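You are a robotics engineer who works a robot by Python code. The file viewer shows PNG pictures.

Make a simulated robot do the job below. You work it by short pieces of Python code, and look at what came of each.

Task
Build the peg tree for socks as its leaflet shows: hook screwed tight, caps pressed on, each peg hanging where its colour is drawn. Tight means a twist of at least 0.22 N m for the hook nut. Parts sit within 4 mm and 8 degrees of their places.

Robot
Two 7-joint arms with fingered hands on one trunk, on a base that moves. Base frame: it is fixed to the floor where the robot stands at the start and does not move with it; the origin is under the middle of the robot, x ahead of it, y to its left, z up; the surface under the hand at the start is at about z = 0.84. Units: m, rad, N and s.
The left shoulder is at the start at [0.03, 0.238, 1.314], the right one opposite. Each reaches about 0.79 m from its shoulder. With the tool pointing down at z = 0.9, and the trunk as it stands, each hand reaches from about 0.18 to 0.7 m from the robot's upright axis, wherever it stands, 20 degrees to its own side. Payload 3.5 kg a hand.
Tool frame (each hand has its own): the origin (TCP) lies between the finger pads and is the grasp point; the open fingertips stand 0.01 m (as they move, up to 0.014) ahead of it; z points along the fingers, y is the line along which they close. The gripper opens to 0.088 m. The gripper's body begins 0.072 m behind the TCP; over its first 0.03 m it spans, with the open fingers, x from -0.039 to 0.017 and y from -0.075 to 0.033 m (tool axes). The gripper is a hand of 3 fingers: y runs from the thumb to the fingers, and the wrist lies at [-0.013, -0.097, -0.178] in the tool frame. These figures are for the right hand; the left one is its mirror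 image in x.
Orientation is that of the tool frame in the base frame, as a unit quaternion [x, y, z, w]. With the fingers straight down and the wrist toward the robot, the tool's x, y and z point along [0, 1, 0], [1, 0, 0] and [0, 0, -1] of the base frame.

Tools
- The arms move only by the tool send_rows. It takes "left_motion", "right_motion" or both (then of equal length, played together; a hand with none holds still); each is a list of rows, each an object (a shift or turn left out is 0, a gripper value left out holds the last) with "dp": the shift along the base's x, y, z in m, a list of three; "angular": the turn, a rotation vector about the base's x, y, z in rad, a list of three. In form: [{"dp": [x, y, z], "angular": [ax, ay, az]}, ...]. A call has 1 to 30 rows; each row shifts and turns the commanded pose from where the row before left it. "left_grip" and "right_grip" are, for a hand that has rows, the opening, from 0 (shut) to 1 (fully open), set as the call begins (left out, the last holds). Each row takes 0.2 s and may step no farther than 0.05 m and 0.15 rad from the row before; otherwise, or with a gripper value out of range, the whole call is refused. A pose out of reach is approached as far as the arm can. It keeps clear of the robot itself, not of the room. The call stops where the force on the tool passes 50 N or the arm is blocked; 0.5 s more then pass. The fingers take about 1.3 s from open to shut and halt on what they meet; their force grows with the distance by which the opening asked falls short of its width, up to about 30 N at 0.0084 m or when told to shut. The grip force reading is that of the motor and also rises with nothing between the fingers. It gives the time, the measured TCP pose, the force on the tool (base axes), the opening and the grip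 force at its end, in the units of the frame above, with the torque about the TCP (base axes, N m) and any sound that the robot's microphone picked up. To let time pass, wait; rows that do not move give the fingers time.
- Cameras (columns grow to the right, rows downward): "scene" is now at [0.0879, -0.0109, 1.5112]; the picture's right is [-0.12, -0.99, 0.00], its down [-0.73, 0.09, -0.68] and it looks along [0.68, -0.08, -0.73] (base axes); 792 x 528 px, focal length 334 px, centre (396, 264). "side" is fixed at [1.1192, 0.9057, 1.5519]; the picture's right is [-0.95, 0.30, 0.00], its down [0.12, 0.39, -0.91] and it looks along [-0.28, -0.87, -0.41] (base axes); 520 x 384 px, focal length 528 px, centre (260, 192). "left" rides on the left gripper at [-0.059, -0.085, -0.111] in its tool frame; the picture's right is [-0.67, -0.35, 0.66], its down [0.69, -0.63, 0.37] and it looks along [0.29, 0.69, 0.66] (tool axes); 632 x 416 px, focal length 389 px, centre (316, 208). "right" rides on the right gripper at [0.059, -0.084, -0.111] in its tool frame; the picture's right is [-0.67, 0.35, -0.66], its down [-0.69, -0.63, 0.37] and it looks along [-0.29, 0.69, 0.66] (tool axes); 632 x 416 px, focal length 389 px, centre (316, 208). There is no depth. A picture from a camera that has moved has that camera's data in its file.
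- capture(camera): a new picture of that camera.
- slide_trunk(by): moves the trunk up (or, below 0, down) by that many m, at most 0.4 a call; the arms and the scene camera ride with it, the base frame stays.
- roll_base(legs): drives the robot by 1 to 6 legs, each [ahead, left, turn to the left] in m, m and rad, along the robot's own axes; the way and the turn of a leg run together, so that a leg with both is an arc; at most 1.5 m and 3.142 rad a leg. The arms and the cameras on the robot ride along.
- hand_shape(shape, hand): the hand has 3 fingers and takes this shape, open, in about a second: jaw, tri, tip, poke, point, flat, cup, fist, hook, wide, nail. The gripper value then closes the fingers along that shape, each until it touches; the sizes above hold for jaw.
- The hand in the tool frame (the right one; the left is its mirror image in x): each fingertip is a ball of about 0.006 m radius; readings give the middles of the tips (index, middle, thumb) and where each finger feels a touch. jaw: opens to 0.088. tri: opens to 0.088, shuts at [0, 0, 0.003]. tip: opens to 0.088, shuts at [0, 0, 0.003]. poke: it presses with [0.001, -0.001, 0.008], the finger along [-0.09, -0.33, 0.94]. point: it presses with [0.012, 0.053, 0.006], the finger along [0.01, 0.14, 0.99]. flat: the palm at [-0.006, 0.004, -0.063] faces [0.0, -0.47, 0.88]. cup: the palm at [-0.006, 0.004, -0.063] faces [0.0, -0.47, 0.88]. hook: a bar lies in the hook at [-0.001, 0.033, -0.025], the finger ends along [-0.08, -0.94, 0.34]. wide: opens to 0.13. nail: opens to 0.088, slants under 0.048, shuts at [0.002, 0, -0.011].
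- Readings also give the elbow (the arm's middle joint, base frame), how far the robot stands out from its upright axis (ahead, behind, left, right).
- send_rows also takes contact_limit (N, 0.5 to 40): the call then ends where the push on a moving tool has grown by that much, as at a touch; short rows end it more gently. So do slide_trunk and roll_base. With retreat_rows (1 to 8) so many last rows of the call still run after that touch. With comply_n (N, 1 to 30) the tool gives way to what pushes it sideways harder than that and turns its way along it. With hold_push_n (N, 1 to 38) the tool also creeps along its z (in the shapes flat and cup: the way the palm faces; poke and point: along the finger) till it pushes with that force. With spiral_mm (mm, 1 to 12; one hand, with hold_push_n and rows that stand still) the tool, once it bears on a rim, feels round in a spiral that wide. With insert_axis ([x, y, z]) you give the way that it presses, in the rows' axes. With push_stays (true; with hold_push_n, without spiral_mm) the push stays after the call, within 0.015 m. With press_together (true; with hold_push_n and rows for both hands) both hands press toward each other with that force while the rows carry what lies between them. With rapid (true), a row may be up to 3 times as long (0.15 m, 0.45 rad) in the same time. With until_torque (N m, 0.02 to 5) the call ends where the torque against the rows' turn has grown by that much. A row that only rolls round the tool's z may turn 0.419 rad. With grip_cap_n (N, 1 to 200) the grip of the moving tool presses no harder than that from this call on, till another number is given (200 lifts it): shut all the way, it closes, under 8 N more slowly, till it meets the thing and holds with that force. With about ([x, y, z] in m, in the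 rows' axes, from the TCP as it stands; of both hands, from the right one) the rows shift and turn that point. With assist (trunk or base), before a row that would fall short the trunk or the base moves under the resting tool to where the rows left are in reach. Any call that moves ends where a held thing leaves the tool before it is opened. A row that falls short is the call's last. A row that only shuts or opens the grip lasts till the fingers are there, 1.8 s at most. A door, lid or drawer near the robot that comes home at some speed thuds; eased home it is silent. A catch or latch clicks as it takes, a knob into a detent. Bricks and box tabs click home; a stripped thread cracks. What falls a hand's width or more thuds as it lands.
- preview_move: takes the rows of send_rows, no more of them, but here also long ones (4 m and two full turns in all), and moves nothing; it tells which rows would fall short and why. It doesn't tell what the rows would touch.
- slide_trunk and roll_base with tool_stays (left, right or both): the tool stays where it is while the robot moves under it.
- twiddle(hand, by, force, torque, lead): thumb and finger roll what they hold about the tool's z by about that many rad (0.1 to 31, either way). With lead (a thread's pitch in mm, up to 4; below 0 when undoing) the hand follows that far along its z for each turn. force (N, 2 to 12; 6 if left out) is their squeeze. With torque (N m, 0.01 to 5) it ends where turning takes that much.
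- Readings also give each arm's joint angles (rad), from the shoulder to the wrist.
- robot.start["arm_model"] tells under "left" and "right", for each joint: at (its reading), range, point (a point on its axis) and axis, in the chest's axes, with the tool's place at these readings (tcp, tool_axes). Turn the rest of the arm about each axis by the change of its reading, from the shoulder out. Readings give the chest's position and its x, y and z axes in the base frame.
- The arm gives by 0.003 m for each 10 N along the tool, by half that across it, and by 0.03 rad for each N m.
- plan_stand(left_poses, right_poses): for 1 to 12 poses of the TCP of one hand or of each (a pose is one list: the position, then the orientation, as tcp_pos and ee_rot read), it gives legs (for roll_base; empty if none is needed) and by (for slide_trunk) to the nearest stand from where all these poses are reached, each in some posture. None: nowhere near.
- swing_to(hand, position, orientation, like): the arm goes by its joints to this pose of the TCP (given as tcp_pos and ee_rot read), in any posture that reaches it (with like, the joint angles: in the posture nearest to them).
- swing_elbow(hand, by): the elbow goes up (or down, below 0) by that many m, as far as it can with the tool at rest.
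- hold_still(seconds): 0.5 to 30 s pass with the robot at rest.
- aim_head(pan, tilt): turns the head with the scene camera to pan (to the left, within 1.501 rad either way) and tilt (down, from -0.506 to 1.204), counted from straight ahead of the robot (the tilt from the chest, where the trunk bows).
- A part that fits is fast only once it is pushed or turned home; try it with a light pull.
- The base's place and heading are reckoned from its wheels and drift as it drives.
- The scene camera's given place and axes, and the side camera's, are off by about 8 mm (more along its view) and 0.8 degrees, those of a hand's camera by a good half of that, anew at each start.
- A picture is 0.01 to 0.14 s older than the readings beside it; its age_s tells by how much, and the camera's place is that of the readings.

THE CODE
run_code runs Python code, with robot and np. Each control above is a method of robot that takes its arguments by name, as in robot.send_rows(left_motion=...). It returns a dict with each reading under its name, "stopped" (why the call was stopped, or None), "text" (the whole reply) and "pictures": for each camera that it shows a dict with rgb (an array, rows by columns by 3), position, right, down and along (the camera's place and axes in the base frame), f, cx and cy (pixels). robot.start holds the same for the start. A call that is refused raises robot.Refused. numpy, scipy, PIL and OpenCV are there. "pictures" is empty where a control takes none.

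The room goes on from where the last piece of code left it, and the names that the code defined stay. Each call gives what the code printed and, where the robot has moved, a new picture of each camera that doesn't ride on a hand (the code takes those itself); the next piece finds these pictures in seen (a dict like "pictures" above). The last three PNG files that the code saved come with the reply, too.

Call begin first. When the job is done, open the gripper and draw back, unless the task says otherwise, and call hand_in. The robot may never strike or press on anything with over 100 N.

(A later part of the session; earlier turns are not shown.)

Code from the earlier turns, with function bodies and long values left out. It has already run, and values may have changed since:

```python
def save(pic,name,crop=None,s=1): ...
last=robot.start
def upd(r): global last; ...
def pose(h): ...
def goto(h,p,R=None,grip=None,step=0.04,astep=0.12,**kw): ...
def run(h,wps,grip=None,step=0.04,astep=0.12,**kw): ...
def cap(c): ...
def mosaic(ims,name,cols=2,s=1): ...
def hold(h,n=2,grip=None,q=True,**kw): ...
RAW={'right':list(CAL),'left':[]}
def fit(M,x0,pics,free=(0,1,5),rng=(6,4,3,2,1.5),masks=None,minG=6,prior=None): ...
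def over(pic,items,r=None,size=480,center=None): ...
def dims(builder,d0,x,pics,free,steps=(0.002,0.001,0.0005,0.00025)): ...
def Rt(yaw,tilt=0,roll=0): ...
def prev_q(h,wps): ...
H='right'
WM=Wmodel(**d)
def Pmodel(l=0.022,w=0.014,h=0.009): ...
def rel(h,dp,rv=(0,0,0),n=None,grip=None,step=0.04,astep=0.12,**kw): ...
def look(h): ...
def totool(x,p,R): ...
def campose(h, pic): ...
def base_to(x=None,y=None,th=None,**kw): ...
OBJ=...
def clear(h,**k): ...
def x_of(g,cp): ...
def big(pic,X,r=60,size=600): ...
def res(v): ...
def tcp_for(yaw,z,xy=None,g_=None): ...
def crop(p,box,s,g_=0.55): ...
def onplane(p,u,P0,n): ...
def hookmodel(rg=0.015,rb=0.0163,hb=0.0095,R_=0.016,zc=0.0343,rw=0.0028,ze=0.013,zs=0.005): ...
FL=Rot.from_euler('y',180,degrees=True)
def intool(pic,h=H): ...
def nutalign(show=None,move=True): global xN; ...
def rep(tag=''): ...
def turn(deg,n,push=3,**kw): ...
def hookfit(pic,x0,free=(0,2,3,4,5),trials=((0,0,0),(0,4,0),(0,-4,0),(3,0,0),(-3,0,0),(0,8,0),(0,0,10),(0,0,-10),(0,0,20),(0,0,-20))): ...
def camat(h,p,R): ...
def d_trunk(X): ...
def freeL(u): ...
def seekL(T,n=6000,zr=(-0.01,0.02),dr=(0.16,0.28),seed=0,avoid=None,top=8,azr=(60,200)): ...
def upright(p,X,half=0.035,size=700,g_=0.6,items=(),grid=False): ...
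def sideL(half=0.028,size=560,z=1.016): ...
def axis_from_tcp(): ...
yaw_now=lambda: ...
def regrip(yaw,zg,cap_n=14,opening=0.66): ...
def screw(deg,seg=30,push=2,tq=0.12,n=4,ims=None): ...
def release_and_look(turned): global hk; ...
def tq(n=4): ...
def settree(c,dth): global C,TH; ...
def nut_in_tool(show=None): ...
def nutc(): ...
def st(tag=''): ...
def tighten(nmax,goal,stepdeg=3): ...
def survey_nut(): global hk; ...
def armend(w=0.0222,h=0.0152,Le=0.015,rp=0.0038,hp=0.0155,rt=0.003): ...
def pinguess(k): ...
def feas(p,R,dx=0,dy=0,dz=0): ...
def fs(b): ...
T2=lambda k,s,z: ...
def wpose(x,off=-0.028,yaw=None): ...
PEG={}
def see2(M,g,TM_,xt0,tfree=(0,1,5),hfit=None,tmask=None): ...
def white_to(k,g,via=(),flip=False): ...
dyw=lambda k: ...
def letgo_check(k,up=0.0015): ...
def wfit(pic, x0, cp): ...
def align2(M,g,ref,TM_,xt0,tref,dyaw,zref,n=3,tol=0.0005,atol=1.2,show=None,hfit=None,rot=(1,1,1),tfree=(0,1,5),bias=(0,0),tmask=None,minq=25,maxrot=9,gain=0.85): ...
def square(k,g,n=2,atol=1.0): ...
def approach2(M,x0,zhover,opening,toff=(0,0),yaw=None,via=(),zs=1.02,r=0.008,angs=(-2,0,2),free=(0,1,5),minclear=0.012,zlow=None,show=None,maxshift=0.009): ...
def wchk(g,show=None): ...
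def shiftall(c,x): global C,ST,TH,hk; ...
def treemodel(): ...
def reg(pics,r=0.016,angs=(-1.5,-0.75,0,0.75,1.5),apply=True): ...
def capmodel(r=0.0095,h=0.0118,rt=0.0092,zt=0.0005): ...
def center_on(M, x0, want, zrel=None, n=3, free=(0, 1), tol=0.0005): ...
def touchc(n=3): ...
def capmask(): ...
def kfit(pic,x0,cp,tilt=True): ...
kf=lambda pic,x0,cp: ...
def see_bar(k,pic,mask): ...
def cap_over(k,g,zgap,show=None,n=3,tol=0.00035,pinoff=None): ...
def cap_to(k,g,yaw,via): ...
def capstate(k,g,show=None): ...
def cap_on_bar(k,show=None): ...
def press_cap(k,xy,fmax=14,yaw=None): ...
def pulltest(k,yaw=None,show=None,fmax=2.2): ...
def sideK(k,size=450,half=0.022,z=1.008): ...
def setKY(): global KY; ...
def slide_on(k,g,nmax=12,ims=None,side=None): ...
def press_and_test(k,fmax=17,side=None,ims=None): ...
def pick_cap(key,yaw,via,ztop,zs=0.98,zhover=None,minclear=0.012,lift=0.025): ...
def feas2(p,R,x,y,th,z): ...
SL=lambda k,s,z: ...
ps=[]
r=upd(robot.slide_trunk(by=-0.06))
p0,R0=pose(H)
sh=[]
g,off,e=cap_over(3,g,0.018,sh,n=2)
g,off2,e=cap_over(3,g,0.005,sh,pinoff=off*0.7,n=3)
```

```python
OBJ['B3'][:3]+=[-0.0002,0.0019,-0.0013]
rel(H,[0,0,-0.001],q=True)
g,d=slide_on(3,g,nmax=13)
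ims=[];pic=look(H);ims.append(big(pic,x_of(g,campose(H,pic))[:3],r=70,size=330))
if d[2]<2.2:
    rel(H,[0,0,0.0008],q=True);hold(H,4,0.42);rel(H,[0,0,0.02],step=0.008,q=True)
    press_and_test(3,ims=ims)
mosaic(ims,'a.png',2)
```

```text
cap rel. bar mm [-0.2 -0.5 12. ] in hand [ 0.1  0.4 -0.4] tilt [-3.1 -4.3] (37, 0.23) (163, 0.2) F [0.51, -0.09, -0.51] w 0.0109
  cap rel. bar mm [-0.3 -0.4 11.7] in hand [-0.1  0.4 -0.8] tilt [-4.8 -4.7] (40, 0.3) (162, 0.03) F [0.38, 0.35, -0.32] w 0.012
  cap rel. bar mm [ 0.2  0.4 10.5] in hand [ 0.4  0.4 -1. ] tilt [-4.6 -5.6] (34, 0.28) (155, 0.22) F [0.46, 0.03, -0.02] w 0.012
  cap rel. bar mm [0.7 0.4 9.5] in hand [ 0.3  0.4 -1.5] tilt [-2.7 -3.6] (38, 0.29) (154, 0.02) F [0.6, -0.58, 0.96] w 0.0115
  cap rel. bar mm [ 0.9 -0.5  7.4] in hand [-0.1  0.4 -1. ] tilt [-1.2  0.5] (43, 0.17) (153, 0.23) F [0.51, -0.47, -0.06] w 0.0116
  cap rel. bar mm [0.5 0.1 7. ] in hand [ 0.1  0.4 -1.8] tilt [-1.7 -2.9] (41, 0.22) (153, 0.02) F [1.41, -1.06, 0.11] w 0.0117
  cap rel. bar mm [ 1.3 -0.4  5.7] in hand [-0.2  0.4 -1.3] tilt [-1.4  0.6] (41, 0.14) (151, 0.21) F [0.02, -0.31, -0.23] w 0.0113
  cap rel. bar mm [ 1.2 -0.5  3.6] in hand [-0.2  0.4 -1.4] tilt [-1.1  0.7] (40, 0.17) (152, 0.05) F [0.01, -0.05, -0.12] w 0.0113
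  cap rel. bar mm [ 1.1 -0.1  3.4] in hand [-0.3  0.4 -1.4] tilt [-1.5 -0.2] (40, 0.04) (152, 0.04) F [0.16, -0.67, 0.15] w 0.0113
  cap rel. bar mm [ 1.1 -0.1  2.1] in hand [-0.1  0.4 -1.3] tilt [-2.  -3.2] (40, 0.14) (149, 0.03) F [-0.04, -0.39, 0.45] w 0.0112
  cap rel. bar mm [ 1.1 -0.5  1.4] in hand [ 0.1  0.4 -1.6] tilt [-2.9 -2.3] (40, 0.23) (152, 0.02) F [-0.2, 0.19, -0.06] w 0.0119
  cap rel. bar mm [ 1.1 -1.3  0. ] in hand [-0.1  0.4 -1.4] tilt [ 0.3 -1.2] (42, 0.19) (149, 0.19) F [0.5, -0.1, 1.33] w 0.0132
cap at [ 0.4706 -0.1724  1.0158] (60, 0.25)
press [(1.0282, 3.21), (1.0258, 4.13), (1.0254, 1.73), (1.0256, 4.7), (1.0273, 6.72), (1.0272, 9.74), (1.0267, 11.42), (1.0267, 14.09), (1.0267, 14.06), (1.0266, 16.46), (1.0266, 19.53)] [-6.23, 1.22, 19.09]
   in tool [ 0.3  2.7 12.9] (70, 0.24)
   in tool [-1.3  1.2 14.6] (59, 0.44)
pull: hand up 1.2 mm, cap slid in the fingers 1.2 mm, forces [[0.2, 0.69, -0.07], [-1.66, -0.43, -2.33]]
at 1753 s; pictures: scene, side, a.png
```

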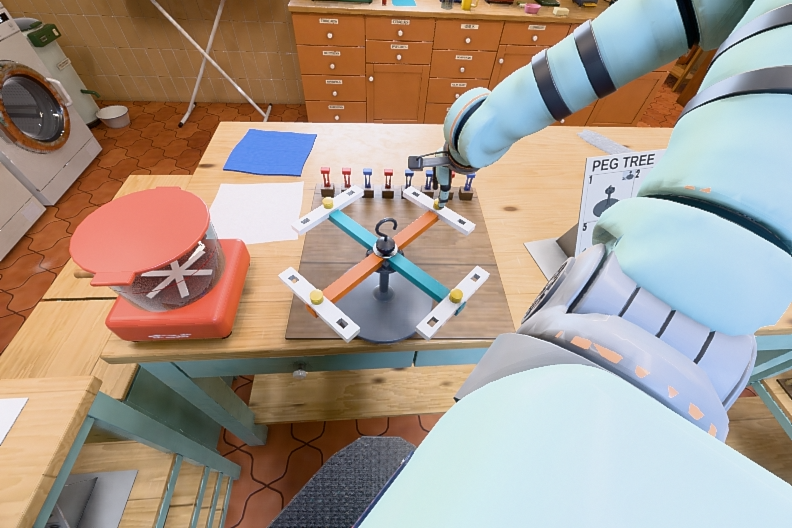

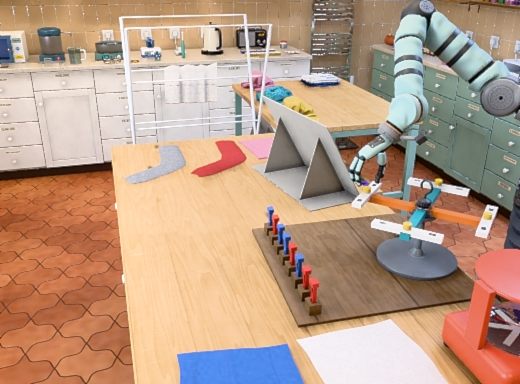

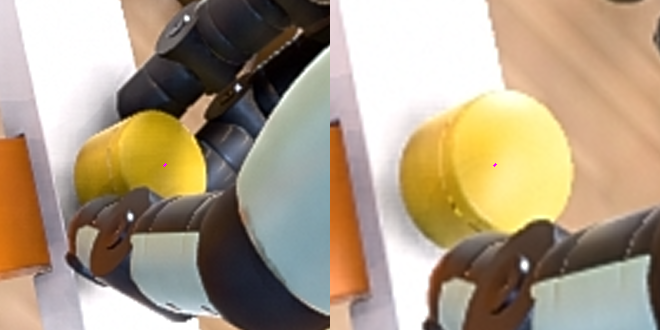

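```python
PH=Pmodel(0.021,0.0145,0.010)
sh=[]
via=[([*pose(H)[0][:2],1.08],None),([0.62,-0.05,1.09],Rt(-4))]
xp=approach2(PH,PEG[0],0.962,0.42,toff=(-0.002,0),via=via,zs=1.02,zlow=0.924,show=sh,angs=(-4,0,4),r=0.006)
upd(robot.aim_head(pan=-1.35,tilt=0.62));sc=cap('scene')
mosaic(sh,'a.png',2);save(sc,'b.png',s=2)
```

```text
predicted [0.048 0.215 0.146 0.02  0.   ]
seen [0.7114 0.0565 0.9248] 87.2 (53, 0.19) shift mm [-1.   1.4] tree 0.042 leaf 0.275 app 0.151 elbow [0.3827, -0.1188, 1.1577]
again [0.7117 0.0569 0.9248] 87.6 (51, 0.26)
at 1761 s; pictures: scene, side, a.png, b.png
```

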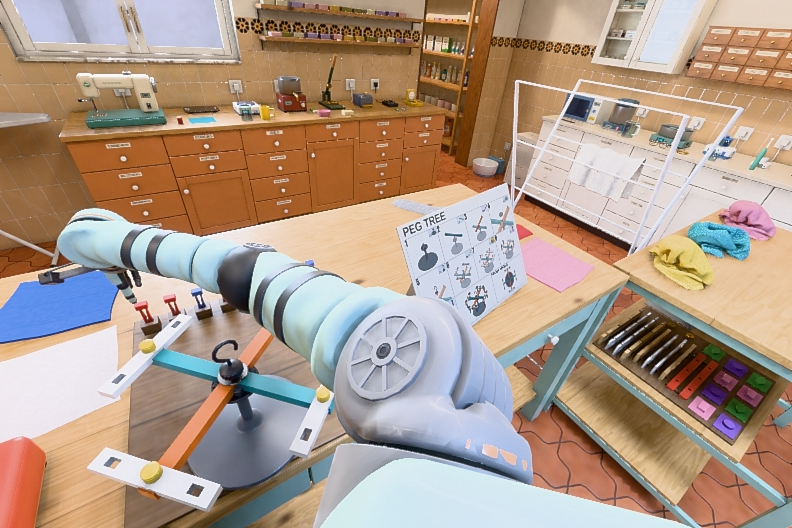

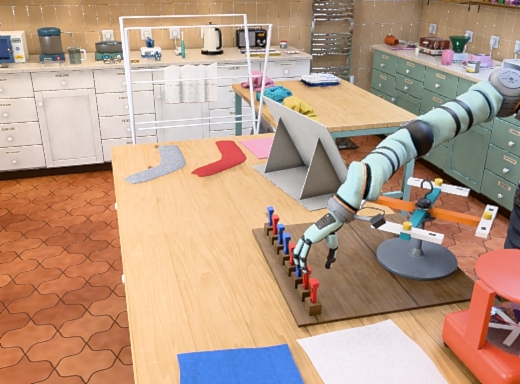

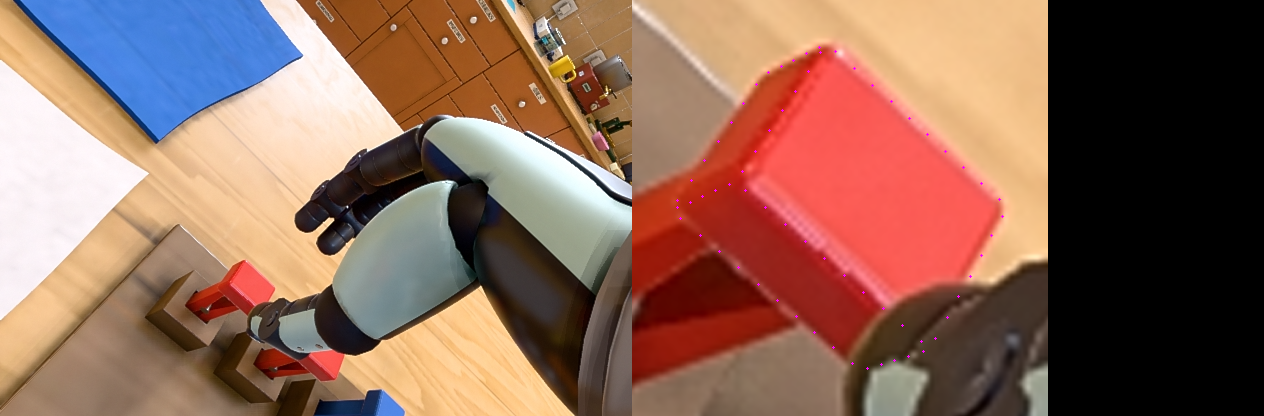

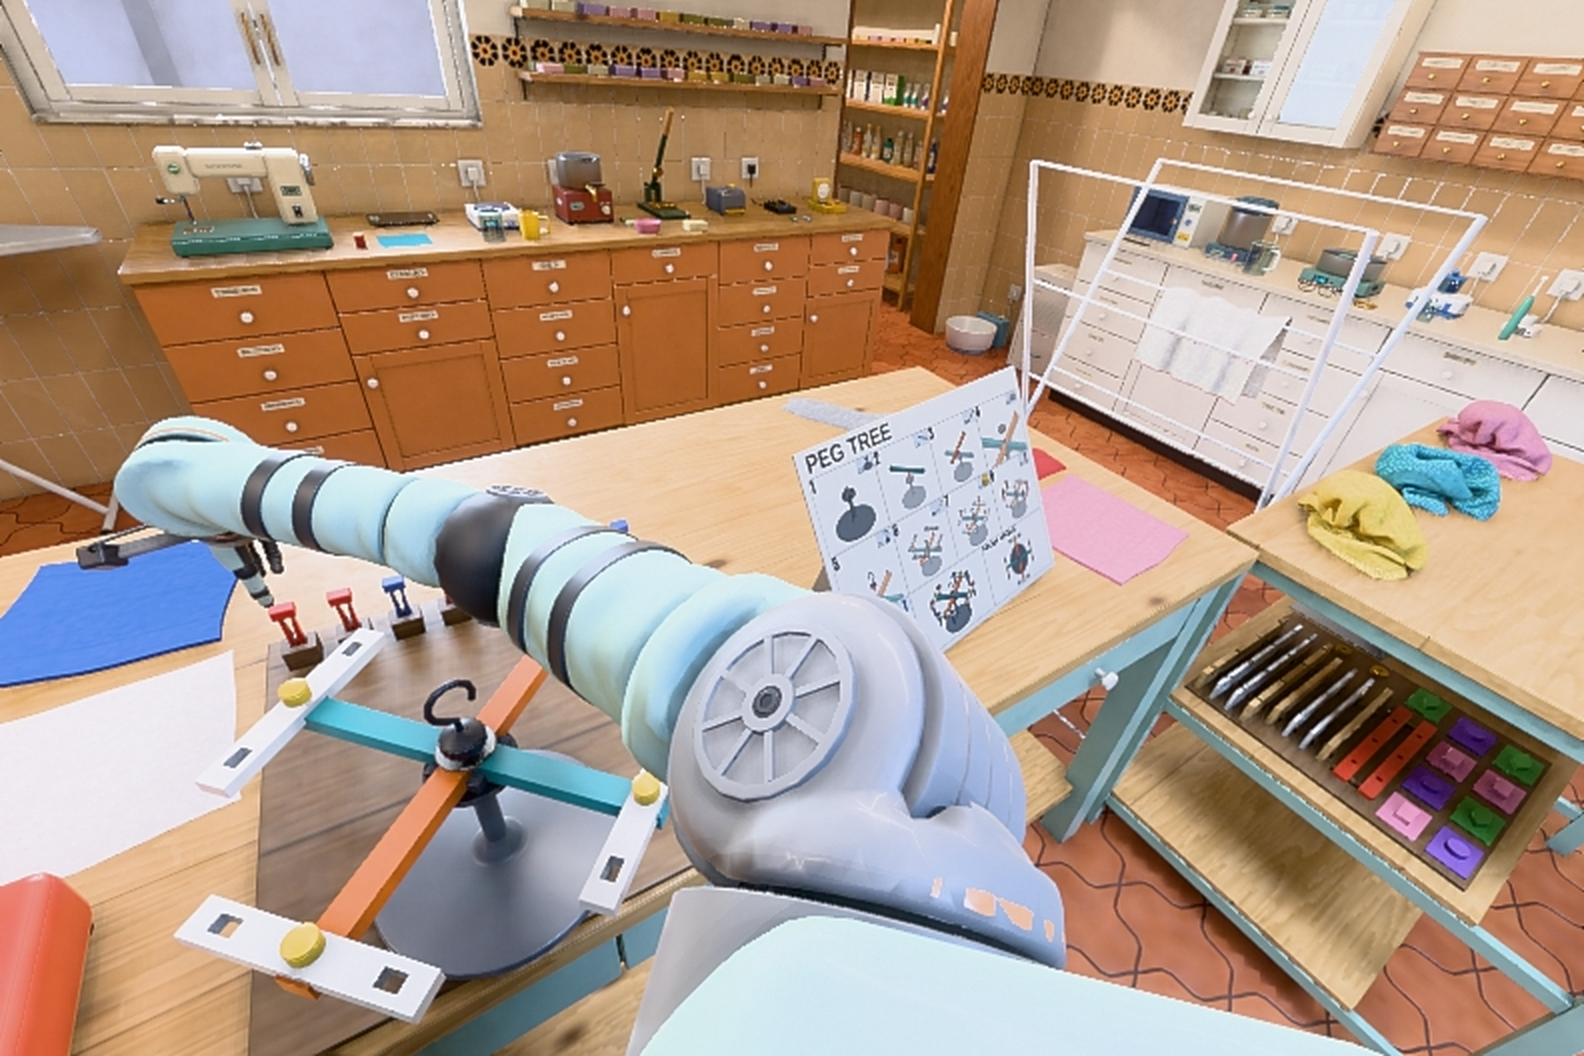

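```python
upd(robot.aim_head(pan=-0.85,tilt=0.85))
r=upd(robot.swing_elbow(hand=H,by=0.08));print(last['right_elbow'],r['stopped'],clear(H))
def leafscore(p):
    im=p['rgb'].astype(int);return ((abs(im[...,0]-im[...,2])<30)&(im.min(2)>150)).mean()
cand=[]
for h in RAW:
    for i,p in enumerate(RAW[h][:120]):
        if p['along'][2]>-0.55 and p['position'][1]<-0.3: cand.append((leafscore(p),h,i))
cand.sort(reverse=True);print(len(RAW['right']),cand[:8])
import glob;print(sorted(glob.glob('*.png'))[:60])
if cand: mosaic([RAW[h][i] for s,h,i in cand[:4]],'a.png',2,s=1.3)
```

```text
[0.393, -0.1171, 1.2352] None tree 0.102 leaf 0.297 app 0.147 elbow [0.393, -0.1171, 1.2352]
515 [(np.float64(0.24947510954235638), 'right', 79), (np.float64(0.08779743792599805), 'right', 7)]
['a.png', 'b.png', 'c.png']
at 1764 s; pictures: scene, side, a.png
```

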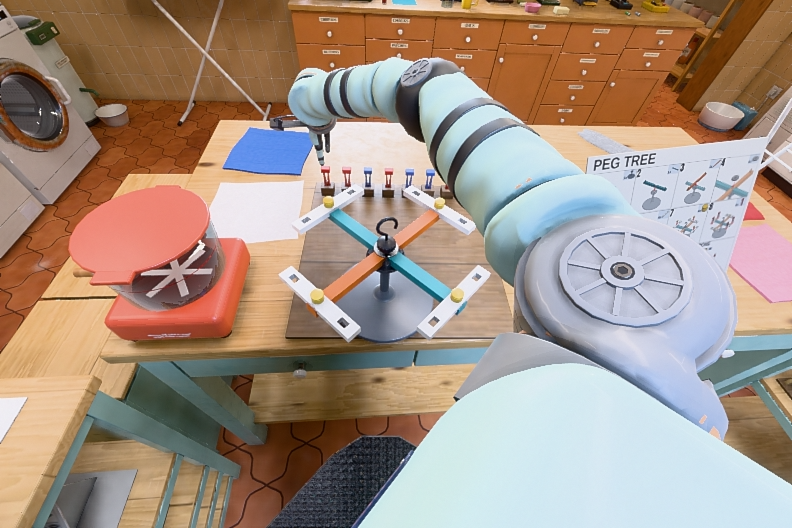

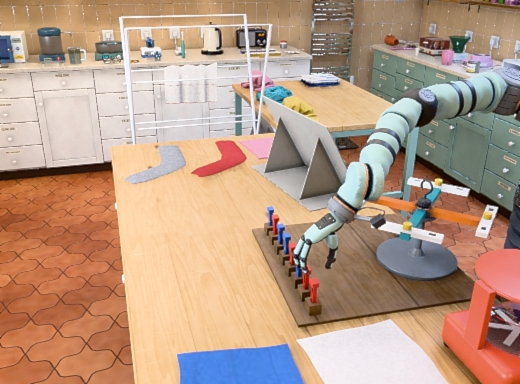

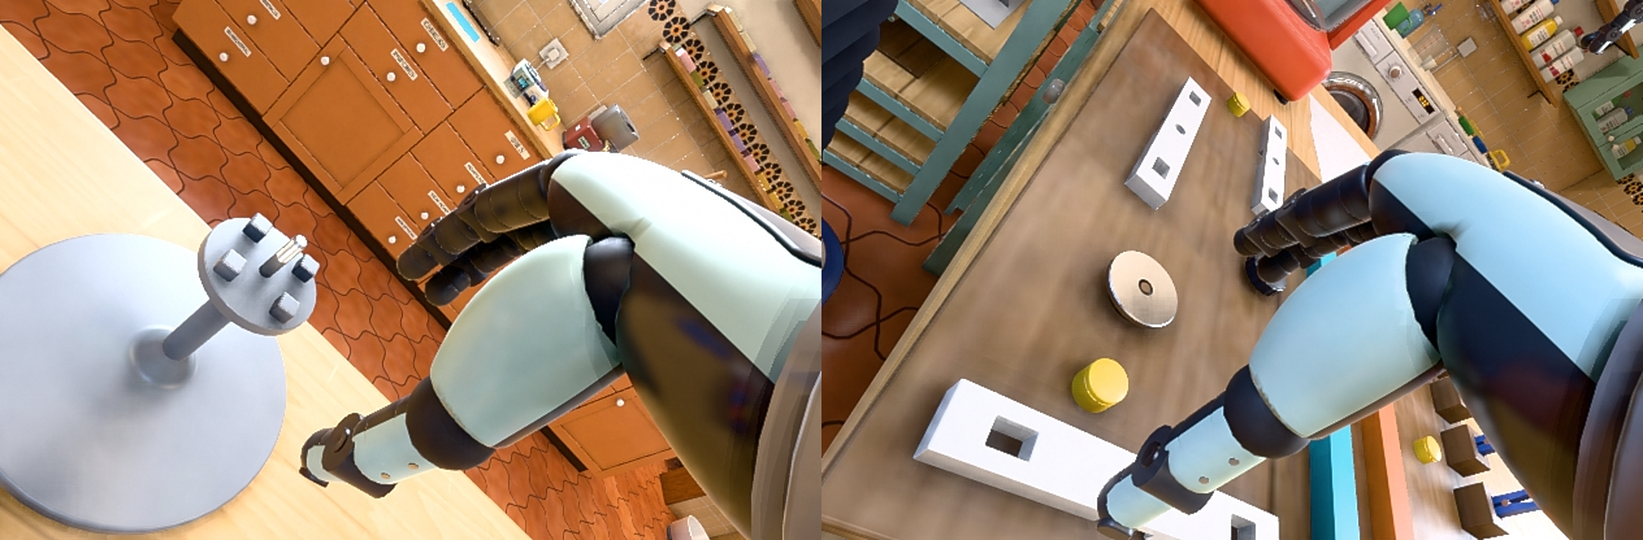

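```python
import inspect, time
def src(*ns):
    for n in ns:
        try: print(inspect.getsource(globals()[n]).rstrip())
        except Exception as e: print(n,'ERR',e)
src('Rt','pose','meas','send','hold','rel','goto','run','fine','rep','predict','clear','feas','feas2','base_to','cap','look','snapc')
```

```text
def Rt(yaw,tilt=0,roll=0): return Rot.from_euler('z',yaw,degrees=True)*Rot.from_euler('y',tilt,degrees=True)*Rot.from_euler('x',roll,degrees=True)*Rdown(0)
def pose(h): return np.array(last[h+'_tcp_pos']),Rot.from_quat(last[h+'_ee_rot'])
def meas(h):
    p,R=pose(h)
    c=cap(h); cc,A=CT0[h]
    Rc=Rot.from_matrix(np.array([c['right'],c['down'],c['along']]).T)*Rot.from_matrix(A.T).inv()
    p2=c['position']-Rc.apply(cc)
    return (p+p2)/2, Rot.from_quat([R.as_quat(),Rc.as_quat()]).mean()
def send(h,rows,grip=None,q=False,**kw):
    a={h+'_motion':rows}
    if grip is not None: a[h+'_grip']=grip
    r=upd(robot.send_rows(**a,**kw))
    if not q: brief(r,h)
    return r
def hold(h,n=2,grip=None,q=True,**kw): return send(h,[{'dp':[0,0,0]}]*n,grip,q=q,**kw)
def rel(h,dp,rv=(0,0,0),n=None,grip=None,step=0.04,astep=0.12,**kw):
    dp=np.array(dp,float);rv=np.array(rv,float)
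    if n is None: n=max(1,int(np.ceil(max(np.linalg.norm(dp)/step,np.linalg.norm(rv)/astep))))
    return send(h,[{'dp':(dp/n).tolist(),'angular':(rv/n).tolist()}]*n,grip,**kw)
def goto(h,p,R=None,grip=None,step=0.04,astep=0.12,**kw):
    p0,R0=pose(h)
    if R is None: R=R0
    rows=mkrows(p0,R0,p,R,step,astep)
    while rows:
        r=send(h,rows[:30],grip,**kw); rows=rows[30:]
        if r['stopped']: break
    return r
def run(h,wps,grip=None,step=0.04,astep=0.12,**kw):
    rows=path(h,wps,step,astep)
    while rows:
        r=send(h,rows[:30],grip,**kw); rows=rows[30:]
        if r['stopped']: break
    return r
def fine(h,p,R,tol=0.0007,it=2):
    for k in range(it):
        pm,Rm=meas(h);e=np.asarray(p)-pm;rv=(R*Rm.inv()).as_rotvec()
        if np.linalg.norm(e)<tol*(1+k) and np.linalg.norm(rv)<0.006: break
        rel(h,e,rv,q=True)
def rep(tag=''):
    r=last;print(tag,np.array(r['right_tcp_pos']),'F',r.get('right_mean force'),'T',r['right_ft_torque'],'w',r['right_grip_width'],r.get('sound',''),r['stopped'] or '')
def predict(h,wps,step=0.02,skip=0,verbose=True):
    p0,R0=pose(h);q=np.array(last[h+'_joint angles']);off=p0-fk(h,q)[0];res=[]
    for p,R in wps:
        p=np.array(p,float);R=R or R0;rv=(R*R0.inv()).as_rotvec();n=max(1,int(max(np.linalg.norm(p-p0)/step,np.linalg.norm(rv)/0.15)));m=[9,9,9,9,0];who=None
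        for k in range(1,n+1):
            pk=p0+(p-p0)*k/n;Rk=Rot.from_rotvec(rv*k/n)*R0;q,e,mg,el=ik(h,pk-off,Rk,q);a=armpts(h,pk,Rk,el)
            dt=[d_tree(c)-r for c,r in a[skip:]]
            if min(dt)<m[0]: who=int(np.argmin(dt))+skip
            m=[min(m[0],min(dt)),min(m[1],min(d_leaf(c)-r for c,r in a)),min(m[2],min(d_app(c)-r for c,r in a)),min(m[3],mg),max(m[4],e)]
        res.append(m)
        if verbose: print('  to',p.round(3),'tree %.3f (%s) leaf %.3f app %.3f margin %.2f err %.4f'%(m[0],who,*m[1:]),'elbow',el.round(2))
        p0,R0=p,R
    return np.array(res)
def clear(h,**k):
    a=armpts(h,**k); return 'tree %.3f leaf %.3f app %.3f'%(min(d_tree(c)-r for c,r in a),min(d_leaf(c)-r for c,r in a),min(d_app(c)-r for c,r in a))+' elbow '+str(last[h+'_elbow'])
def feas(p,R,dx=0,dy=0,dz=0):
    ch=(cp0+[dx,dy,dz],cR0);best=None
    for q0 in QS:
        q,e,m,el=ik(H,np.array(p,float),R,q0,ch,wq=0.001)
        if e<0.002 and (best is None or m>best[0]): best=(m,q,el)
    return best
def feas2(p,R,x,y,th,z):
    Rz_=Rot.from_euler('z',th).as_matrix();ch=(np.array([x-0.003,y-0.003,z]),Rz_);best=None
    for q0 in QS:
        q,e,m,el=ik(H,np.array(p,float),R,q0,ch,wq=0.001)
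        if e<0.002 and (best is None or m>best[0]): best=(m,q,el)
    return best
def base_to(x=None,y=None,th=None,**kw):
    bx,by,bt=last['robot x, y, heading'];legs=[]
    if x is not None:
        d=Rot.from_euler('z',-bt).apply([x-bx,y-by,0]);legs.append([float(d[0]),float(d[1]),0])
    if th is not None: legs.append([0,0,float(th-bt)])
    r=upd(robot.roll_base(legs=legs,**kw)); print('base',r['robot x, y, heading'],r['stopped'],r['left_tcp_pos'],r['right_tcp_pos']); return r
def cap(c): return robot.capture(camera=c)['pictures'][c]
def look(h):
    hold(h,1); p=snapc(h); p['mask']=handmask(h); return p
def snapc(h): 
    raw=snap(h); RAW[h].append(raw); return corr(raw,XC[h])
at 1764 s; pictures: none, as the robot has not moved
```

```python
p=look(H)
print(pose(H)[0],yaw_now(),last['right_grip_width'],xp,np.degrees(xp[5]))
print({k:v.round(4) for k,v in PEG.items()})
print({k:v.round(4) for k,v in OBJ.items()})
mosaic([p,over(p,[(PH,xp)],size=416,r=100)],'a.png',2,s=1.4)
sc=cap('scene');sd=cap('side')
mosaic([sc,sd],'b.png',2,s=1.2)
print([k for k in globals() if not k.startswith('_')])
```

```text
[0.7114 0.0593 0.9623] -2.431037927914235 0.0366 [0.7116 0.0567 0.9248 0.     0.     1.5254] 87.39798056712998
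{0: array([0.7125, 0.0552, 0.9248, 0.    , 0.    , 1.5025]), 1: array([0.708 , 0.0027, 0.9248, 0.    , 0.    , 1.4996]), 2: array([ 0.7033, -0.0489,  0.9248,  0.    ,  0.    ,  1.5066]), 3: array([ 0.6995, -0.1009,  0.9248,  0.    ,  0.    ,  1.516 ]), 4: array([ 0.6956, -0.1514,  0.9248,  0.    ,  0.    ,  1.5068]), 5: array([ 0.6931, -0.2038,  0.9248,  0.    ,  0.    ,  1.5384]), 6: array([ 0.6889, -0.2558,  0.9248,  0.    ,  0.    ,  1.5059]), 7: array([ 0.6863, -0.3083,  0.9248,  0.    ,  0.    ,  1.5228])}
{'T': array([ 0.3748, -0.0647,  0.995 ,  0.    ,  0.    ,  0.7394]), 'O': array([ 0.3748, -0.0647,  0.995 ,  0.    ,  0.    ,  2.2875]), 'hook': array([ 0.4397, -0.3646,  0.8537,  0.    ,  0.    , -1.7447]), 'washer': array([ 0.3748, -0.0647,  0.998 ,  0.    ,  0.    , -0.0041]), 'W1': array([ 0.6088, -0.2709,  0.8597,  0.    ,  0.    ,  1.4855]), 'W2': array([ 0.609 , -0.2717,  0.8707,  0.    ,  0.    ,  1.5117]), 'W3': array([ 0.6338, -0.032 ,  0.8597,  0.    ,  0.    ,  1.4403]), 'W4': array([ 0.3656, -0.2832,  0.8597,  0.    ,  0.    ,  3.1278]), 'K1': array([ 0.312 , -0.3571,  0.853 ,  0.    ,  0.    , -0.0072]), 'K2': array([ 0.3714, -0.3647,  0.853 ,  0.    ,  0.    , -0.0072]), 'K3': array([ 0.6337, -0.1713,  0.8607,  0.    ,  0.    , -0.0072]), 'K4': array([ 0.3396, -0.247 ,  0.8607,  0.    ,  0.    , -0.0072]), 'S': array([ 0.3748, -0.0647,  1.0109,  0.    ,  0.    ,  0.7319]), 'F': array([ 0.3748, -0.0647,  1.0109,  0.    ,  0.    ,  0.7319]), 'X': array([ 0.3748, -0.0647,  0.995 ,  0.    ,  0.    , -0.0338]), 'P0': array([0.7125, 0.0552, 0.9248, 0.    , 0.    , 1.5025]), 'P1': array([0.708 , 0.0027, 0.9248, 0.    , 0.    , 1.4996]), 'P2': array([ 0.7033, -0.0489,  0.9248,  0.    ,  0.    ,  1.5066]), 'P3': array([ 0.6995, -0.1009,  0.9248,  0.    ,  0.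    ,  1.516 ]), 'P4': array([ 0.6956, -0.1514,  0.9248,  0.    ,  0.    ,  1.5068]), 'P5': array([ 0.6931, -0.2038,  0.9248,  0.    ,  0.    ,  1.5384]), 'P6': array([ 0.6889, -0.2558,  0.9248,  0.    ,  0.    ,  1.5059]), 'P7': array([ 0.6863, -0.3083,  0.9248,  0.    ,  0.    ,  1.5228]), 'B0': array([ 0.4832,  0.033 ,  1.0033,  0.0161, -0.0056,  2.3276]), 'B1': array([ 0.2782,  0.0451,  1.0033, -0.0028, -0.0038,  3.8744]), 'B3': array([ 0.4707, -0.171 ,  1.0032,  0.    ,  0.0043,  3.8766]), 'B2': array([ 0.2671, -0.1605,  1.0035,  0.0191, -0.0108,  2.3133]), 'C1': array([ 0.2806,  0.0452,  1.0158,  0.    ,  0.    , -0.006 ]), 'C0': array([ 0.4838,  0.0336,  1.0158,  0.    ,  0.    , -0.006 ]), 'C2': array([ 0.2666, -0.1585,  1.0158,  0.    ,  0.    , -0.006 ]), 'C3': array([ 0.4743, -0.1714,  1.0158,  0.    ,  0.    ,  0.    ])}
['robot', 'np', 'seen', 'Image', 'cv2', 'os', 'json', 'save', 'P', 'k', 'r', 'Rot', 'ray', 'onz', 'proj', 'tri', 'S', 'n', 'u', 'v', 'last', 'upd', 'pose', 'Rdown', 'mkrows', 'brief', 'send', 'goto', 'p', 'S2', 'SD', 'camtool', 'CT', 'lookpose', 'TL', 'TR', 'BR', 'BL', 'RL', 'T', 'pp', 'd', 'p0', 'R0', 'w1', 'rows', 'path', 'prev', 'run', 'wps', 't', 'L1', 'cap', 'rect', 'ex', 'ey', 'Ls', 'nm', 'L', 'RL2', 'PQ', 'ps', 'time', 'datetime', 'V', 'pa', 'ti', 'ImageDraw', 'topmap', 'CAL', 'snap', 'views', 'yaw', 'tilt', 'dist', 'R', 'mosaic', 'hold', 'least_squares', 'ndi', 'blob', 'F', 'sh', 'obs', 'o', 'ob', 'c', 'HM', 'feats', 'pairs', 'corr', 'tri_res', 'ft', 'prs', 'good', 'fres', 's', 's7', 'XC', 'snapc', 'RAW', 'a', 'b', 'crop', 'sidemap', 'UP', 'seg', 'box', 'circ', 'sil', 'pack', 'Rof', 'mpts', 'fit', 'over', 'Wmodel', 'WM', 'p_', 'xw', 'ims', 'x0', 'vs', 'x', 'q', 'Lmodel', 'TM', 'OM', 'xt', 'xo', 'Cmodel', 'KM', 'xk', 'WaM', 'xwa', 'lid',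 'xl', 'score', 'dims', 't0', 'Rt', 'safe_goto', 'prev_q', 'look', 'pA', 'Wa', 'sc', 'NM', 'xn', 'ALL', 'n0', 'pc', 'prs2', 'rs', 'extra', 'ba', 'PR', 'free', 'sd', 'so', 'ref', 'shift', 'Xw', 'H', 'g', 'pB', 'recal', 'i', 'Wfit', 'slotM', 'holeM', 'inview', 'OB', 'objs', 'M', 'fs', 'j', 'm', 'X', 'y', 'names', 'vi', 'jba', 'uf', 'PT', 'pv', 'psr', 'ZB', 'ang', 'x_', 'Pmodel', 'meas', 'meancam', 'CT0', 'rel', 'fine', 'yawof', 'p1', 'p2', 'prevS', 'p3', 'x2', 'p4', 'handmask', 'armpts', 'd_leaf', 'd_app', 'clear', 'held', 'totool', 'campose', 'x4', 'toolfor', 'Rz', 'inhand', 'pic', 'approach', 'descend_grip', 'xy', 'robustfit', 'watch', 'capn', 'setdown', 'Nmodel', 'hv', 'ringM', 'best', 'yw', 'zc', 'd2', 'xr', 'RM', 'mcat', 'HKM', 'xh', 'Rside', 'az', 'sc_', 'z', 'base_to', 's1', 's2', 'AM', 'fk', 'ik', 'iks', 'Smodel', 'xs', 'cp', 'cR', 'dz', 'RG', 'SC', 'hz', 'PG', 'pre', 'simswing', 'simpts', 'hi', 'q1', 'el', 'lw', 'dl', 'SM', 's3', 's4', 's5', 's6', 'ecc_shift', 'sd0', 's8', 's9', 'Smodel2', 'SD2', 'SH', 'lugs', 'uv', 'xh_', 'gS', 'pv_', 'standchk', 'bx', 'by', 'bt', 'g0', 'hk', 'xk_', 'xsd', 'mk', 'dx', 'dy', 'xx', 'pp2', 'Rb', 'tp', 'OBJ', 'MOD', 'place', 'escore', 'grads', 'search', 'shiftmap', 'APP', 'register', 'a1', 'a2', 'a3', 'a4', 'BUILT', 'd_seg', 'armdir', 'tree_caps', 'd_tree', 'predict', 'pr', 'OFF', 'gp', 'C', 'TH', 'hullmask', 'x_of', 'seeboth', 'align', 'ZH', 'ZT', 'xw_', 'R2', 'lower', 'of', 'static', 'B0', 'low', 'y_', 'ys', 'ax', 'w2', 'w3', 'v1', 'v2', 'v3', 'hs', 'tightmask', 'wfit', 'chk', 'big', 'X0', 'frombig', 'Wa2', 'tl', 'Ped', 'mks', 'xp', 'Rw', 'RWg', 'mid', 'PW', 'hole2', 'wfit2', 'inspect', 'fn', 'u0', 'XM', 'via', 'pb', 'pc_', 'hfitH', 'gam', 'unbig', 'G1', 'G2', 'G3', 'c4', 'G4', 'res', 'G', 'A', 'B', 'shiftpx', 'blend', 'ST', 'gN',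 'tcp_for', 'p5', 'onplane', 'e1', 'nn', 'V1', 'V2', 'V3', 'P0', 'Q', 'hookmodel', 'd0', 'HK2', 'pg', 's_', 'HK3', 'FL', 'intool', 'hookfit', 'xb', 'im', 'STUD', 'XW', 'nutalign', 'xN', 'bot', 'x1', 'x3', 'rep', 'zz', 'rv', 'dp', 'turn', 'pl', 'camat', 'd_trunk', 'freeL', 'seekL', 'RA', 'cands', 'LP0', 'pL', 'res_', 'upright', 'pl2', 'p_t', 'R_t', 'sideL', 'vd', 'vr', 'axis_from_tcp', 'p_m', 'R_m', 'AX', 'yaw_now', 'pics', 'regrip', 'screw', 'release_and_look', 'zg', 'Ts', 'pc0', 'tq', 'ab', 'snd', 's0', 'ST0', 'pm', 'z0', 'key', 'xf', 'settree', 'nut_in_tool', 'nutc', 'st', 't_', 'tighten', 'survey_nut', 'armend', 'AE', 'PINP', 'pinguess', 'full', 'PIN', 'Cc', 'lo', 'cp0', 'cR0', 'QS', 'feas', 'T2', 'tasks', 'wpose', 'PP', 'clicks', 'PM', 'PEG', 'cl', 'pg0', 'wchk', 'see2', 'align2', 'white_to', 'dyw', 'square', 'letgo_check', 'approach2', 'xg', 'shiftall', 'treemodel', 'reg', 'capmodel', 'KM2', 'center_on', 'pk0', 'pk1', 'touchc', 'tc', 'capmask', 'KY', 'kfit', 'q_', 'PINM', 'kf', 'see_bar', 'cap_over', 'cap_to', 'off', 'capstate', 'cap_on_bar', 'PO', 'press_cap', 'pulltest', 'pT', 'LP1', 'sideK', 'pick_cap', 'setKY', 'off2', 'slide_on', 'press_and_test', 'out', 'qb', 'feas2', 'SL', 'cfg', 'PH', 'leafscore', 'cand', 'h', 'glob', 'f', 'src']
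at 1764 s; pictures: scene, side, a.png, b.png
```

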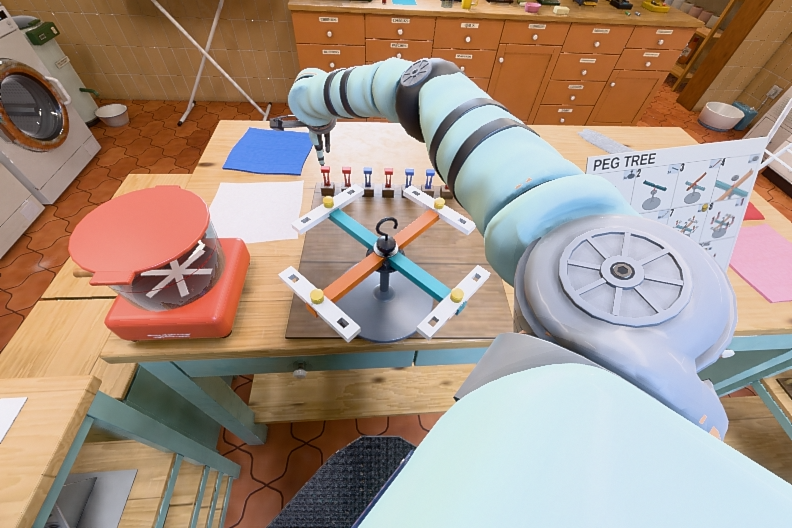

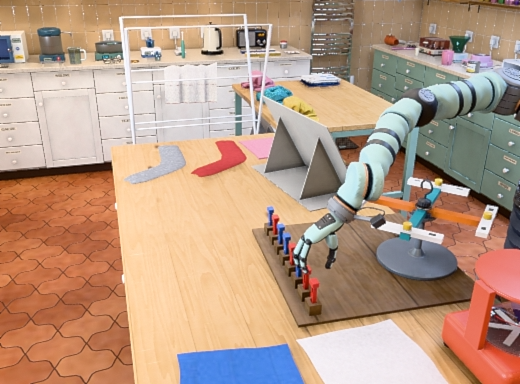

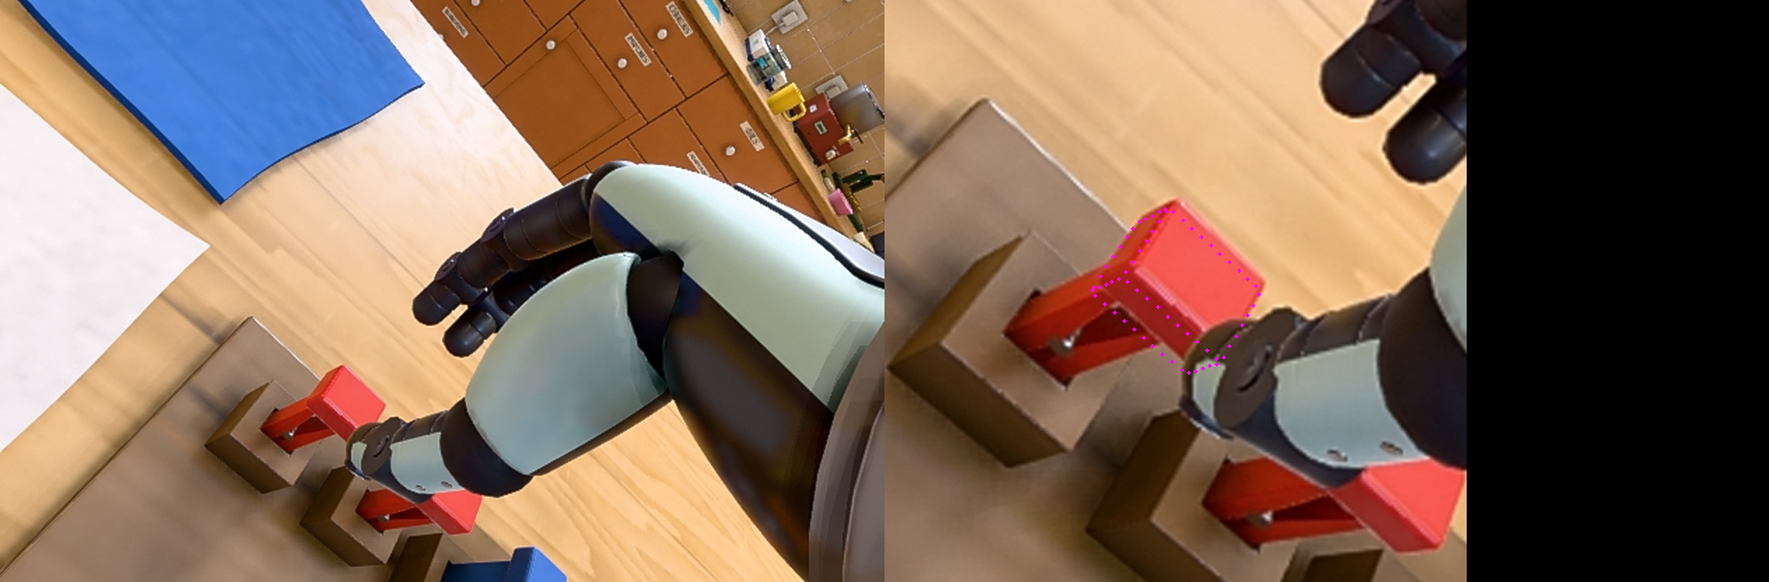

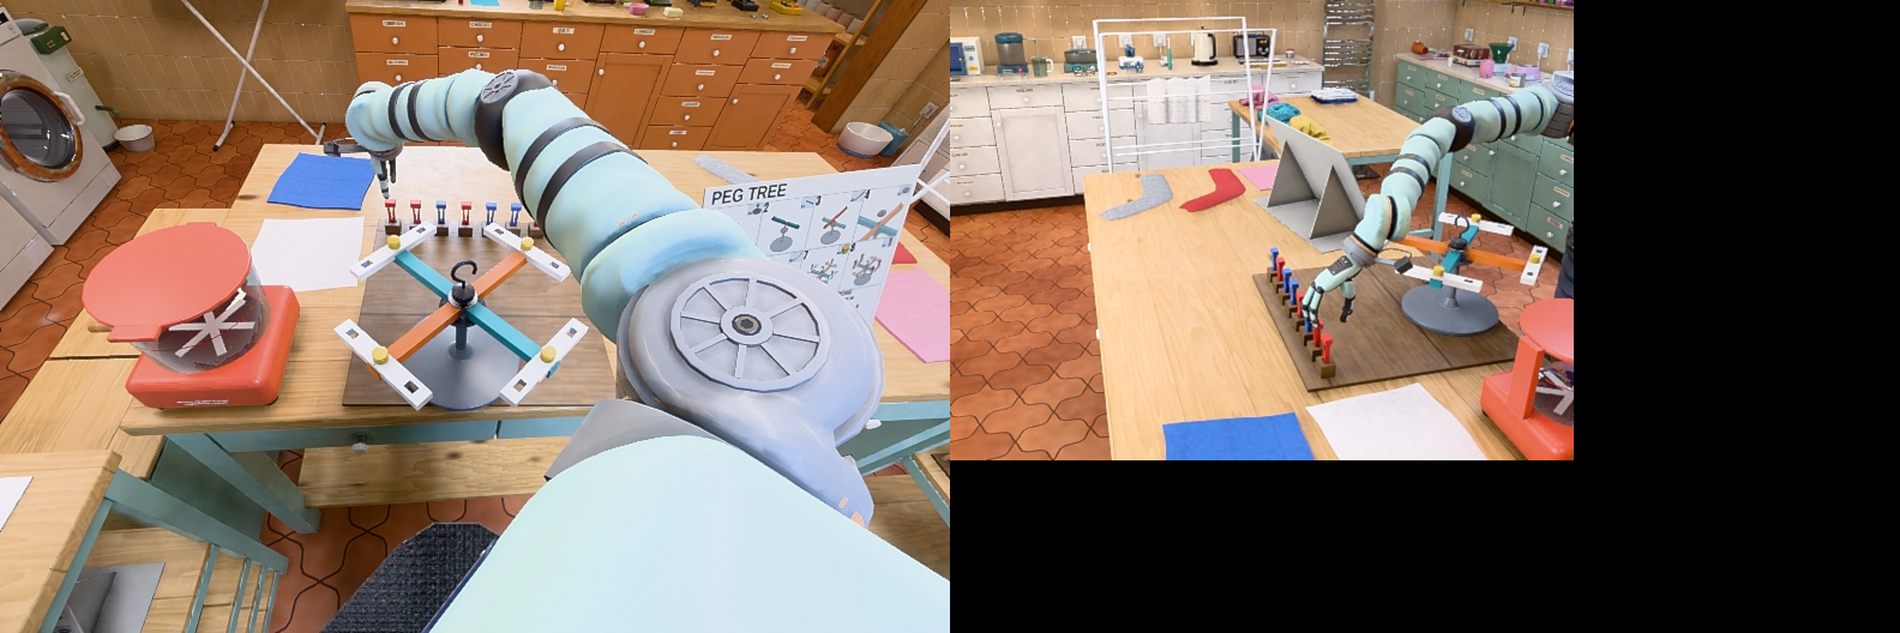

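```python
p=look(H)
x1,q=fit(PH,xp,[p],free=(0,1,5),rng=(6,4,2.5,1.5));print(x1,np.degrees(x1[5]),q)
rel(H,[0,0,-0.012],step=0.004,q=True,contact_limit=4)
p2=look(H)
x2,q=fit(PH,x1,[p2],free=(0,1,5),rng=(6,4,2.5,1.5));print(x2,np.degrees(x2[5]),q)
d,x3,b=dims(Pmodel,dict(l=0.021,w=0.0145,h=0.010),x2,[p,p2],(0,1,5))
print(d,x3,b)
mosaic([over(p,[(Pmodel(**d),x3)],size=600,r=70),over(p2,[(Pmodel(**d),x3)],size=600,r=70)],'a.png',2)
print(totool(x2,*campose(H,p2))[0],clear(H))
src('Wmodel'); print(np.abs(WM[0]).max(0),WM[0][:,2].min())
```

```text
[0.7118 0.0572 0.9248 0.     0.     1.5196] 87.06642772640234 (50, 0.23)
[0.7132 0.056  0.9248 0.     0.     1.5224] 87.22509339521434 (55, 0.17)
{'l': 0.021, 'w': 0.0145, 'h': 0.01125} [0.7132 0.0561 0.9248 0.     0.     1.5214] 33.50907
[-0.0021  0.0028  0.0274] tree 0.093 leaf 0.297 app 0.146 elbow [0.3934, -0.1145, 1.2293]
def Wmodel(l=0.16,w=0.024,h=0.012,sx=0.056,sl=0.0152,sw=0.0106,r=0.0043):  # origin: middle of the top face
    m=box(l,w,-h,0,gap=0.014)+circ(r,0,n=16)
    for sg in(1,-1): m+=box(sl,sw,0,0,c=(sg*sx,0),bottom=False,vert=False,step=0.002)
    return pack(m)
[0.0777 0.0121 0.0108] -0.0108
at 1766 s; pictures: scene, side, a.png
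```

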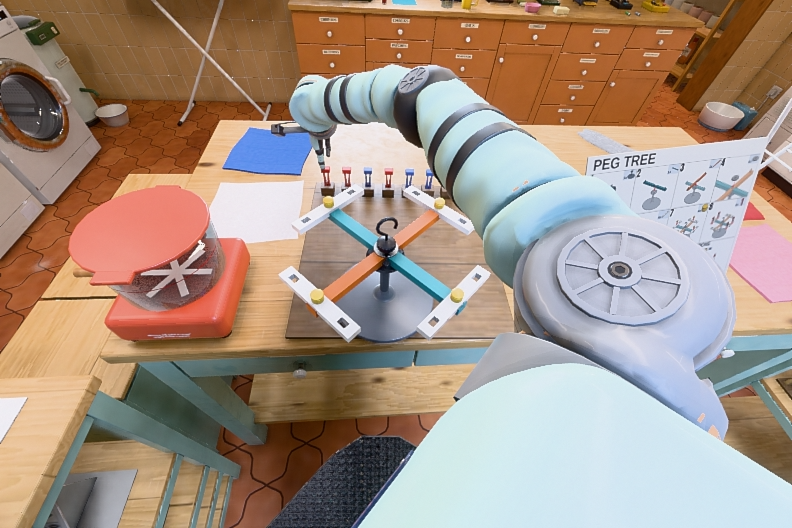

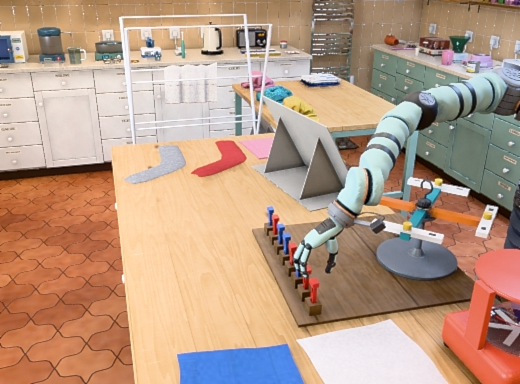

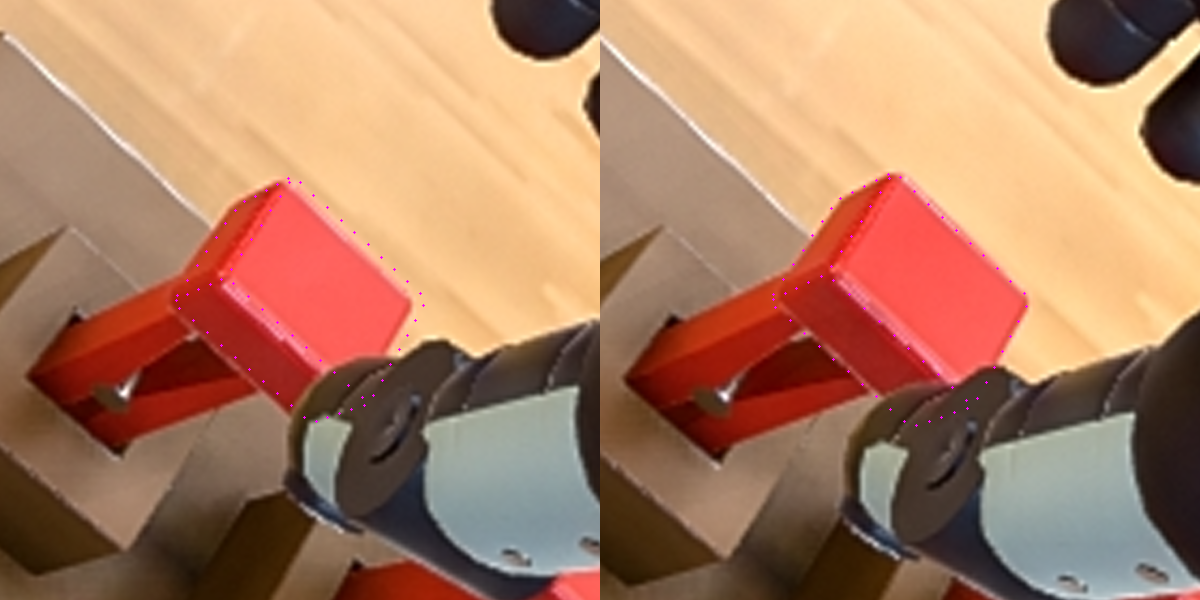

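```python
PH=Pmodel(0.021,0.0145,0.0112)
rel(H,[0,0,-0.012],step=0.004,q=True,contact_limit=4)
xp=center_on(PH,x3,np.array([-0.002,0.0]),n=4,free=(0,1),tol=0.0006)
pA=look(H)
print(xp,pose(H)[0],yaw_now())
save(pA,'a.png',s=1.6)
```

```text
in tool [-2.3  3.5 14.8] (60, 0.21)
   in tool [-1.6 -0.2 14. ] (55, 0.21)
[0.7122 0.0567 0.9248 0.     0.     1.5214] [0.7128 0.0582 0.9384] -2.431037927914235
at 1769 s; pictures: scene, side, a.png
```

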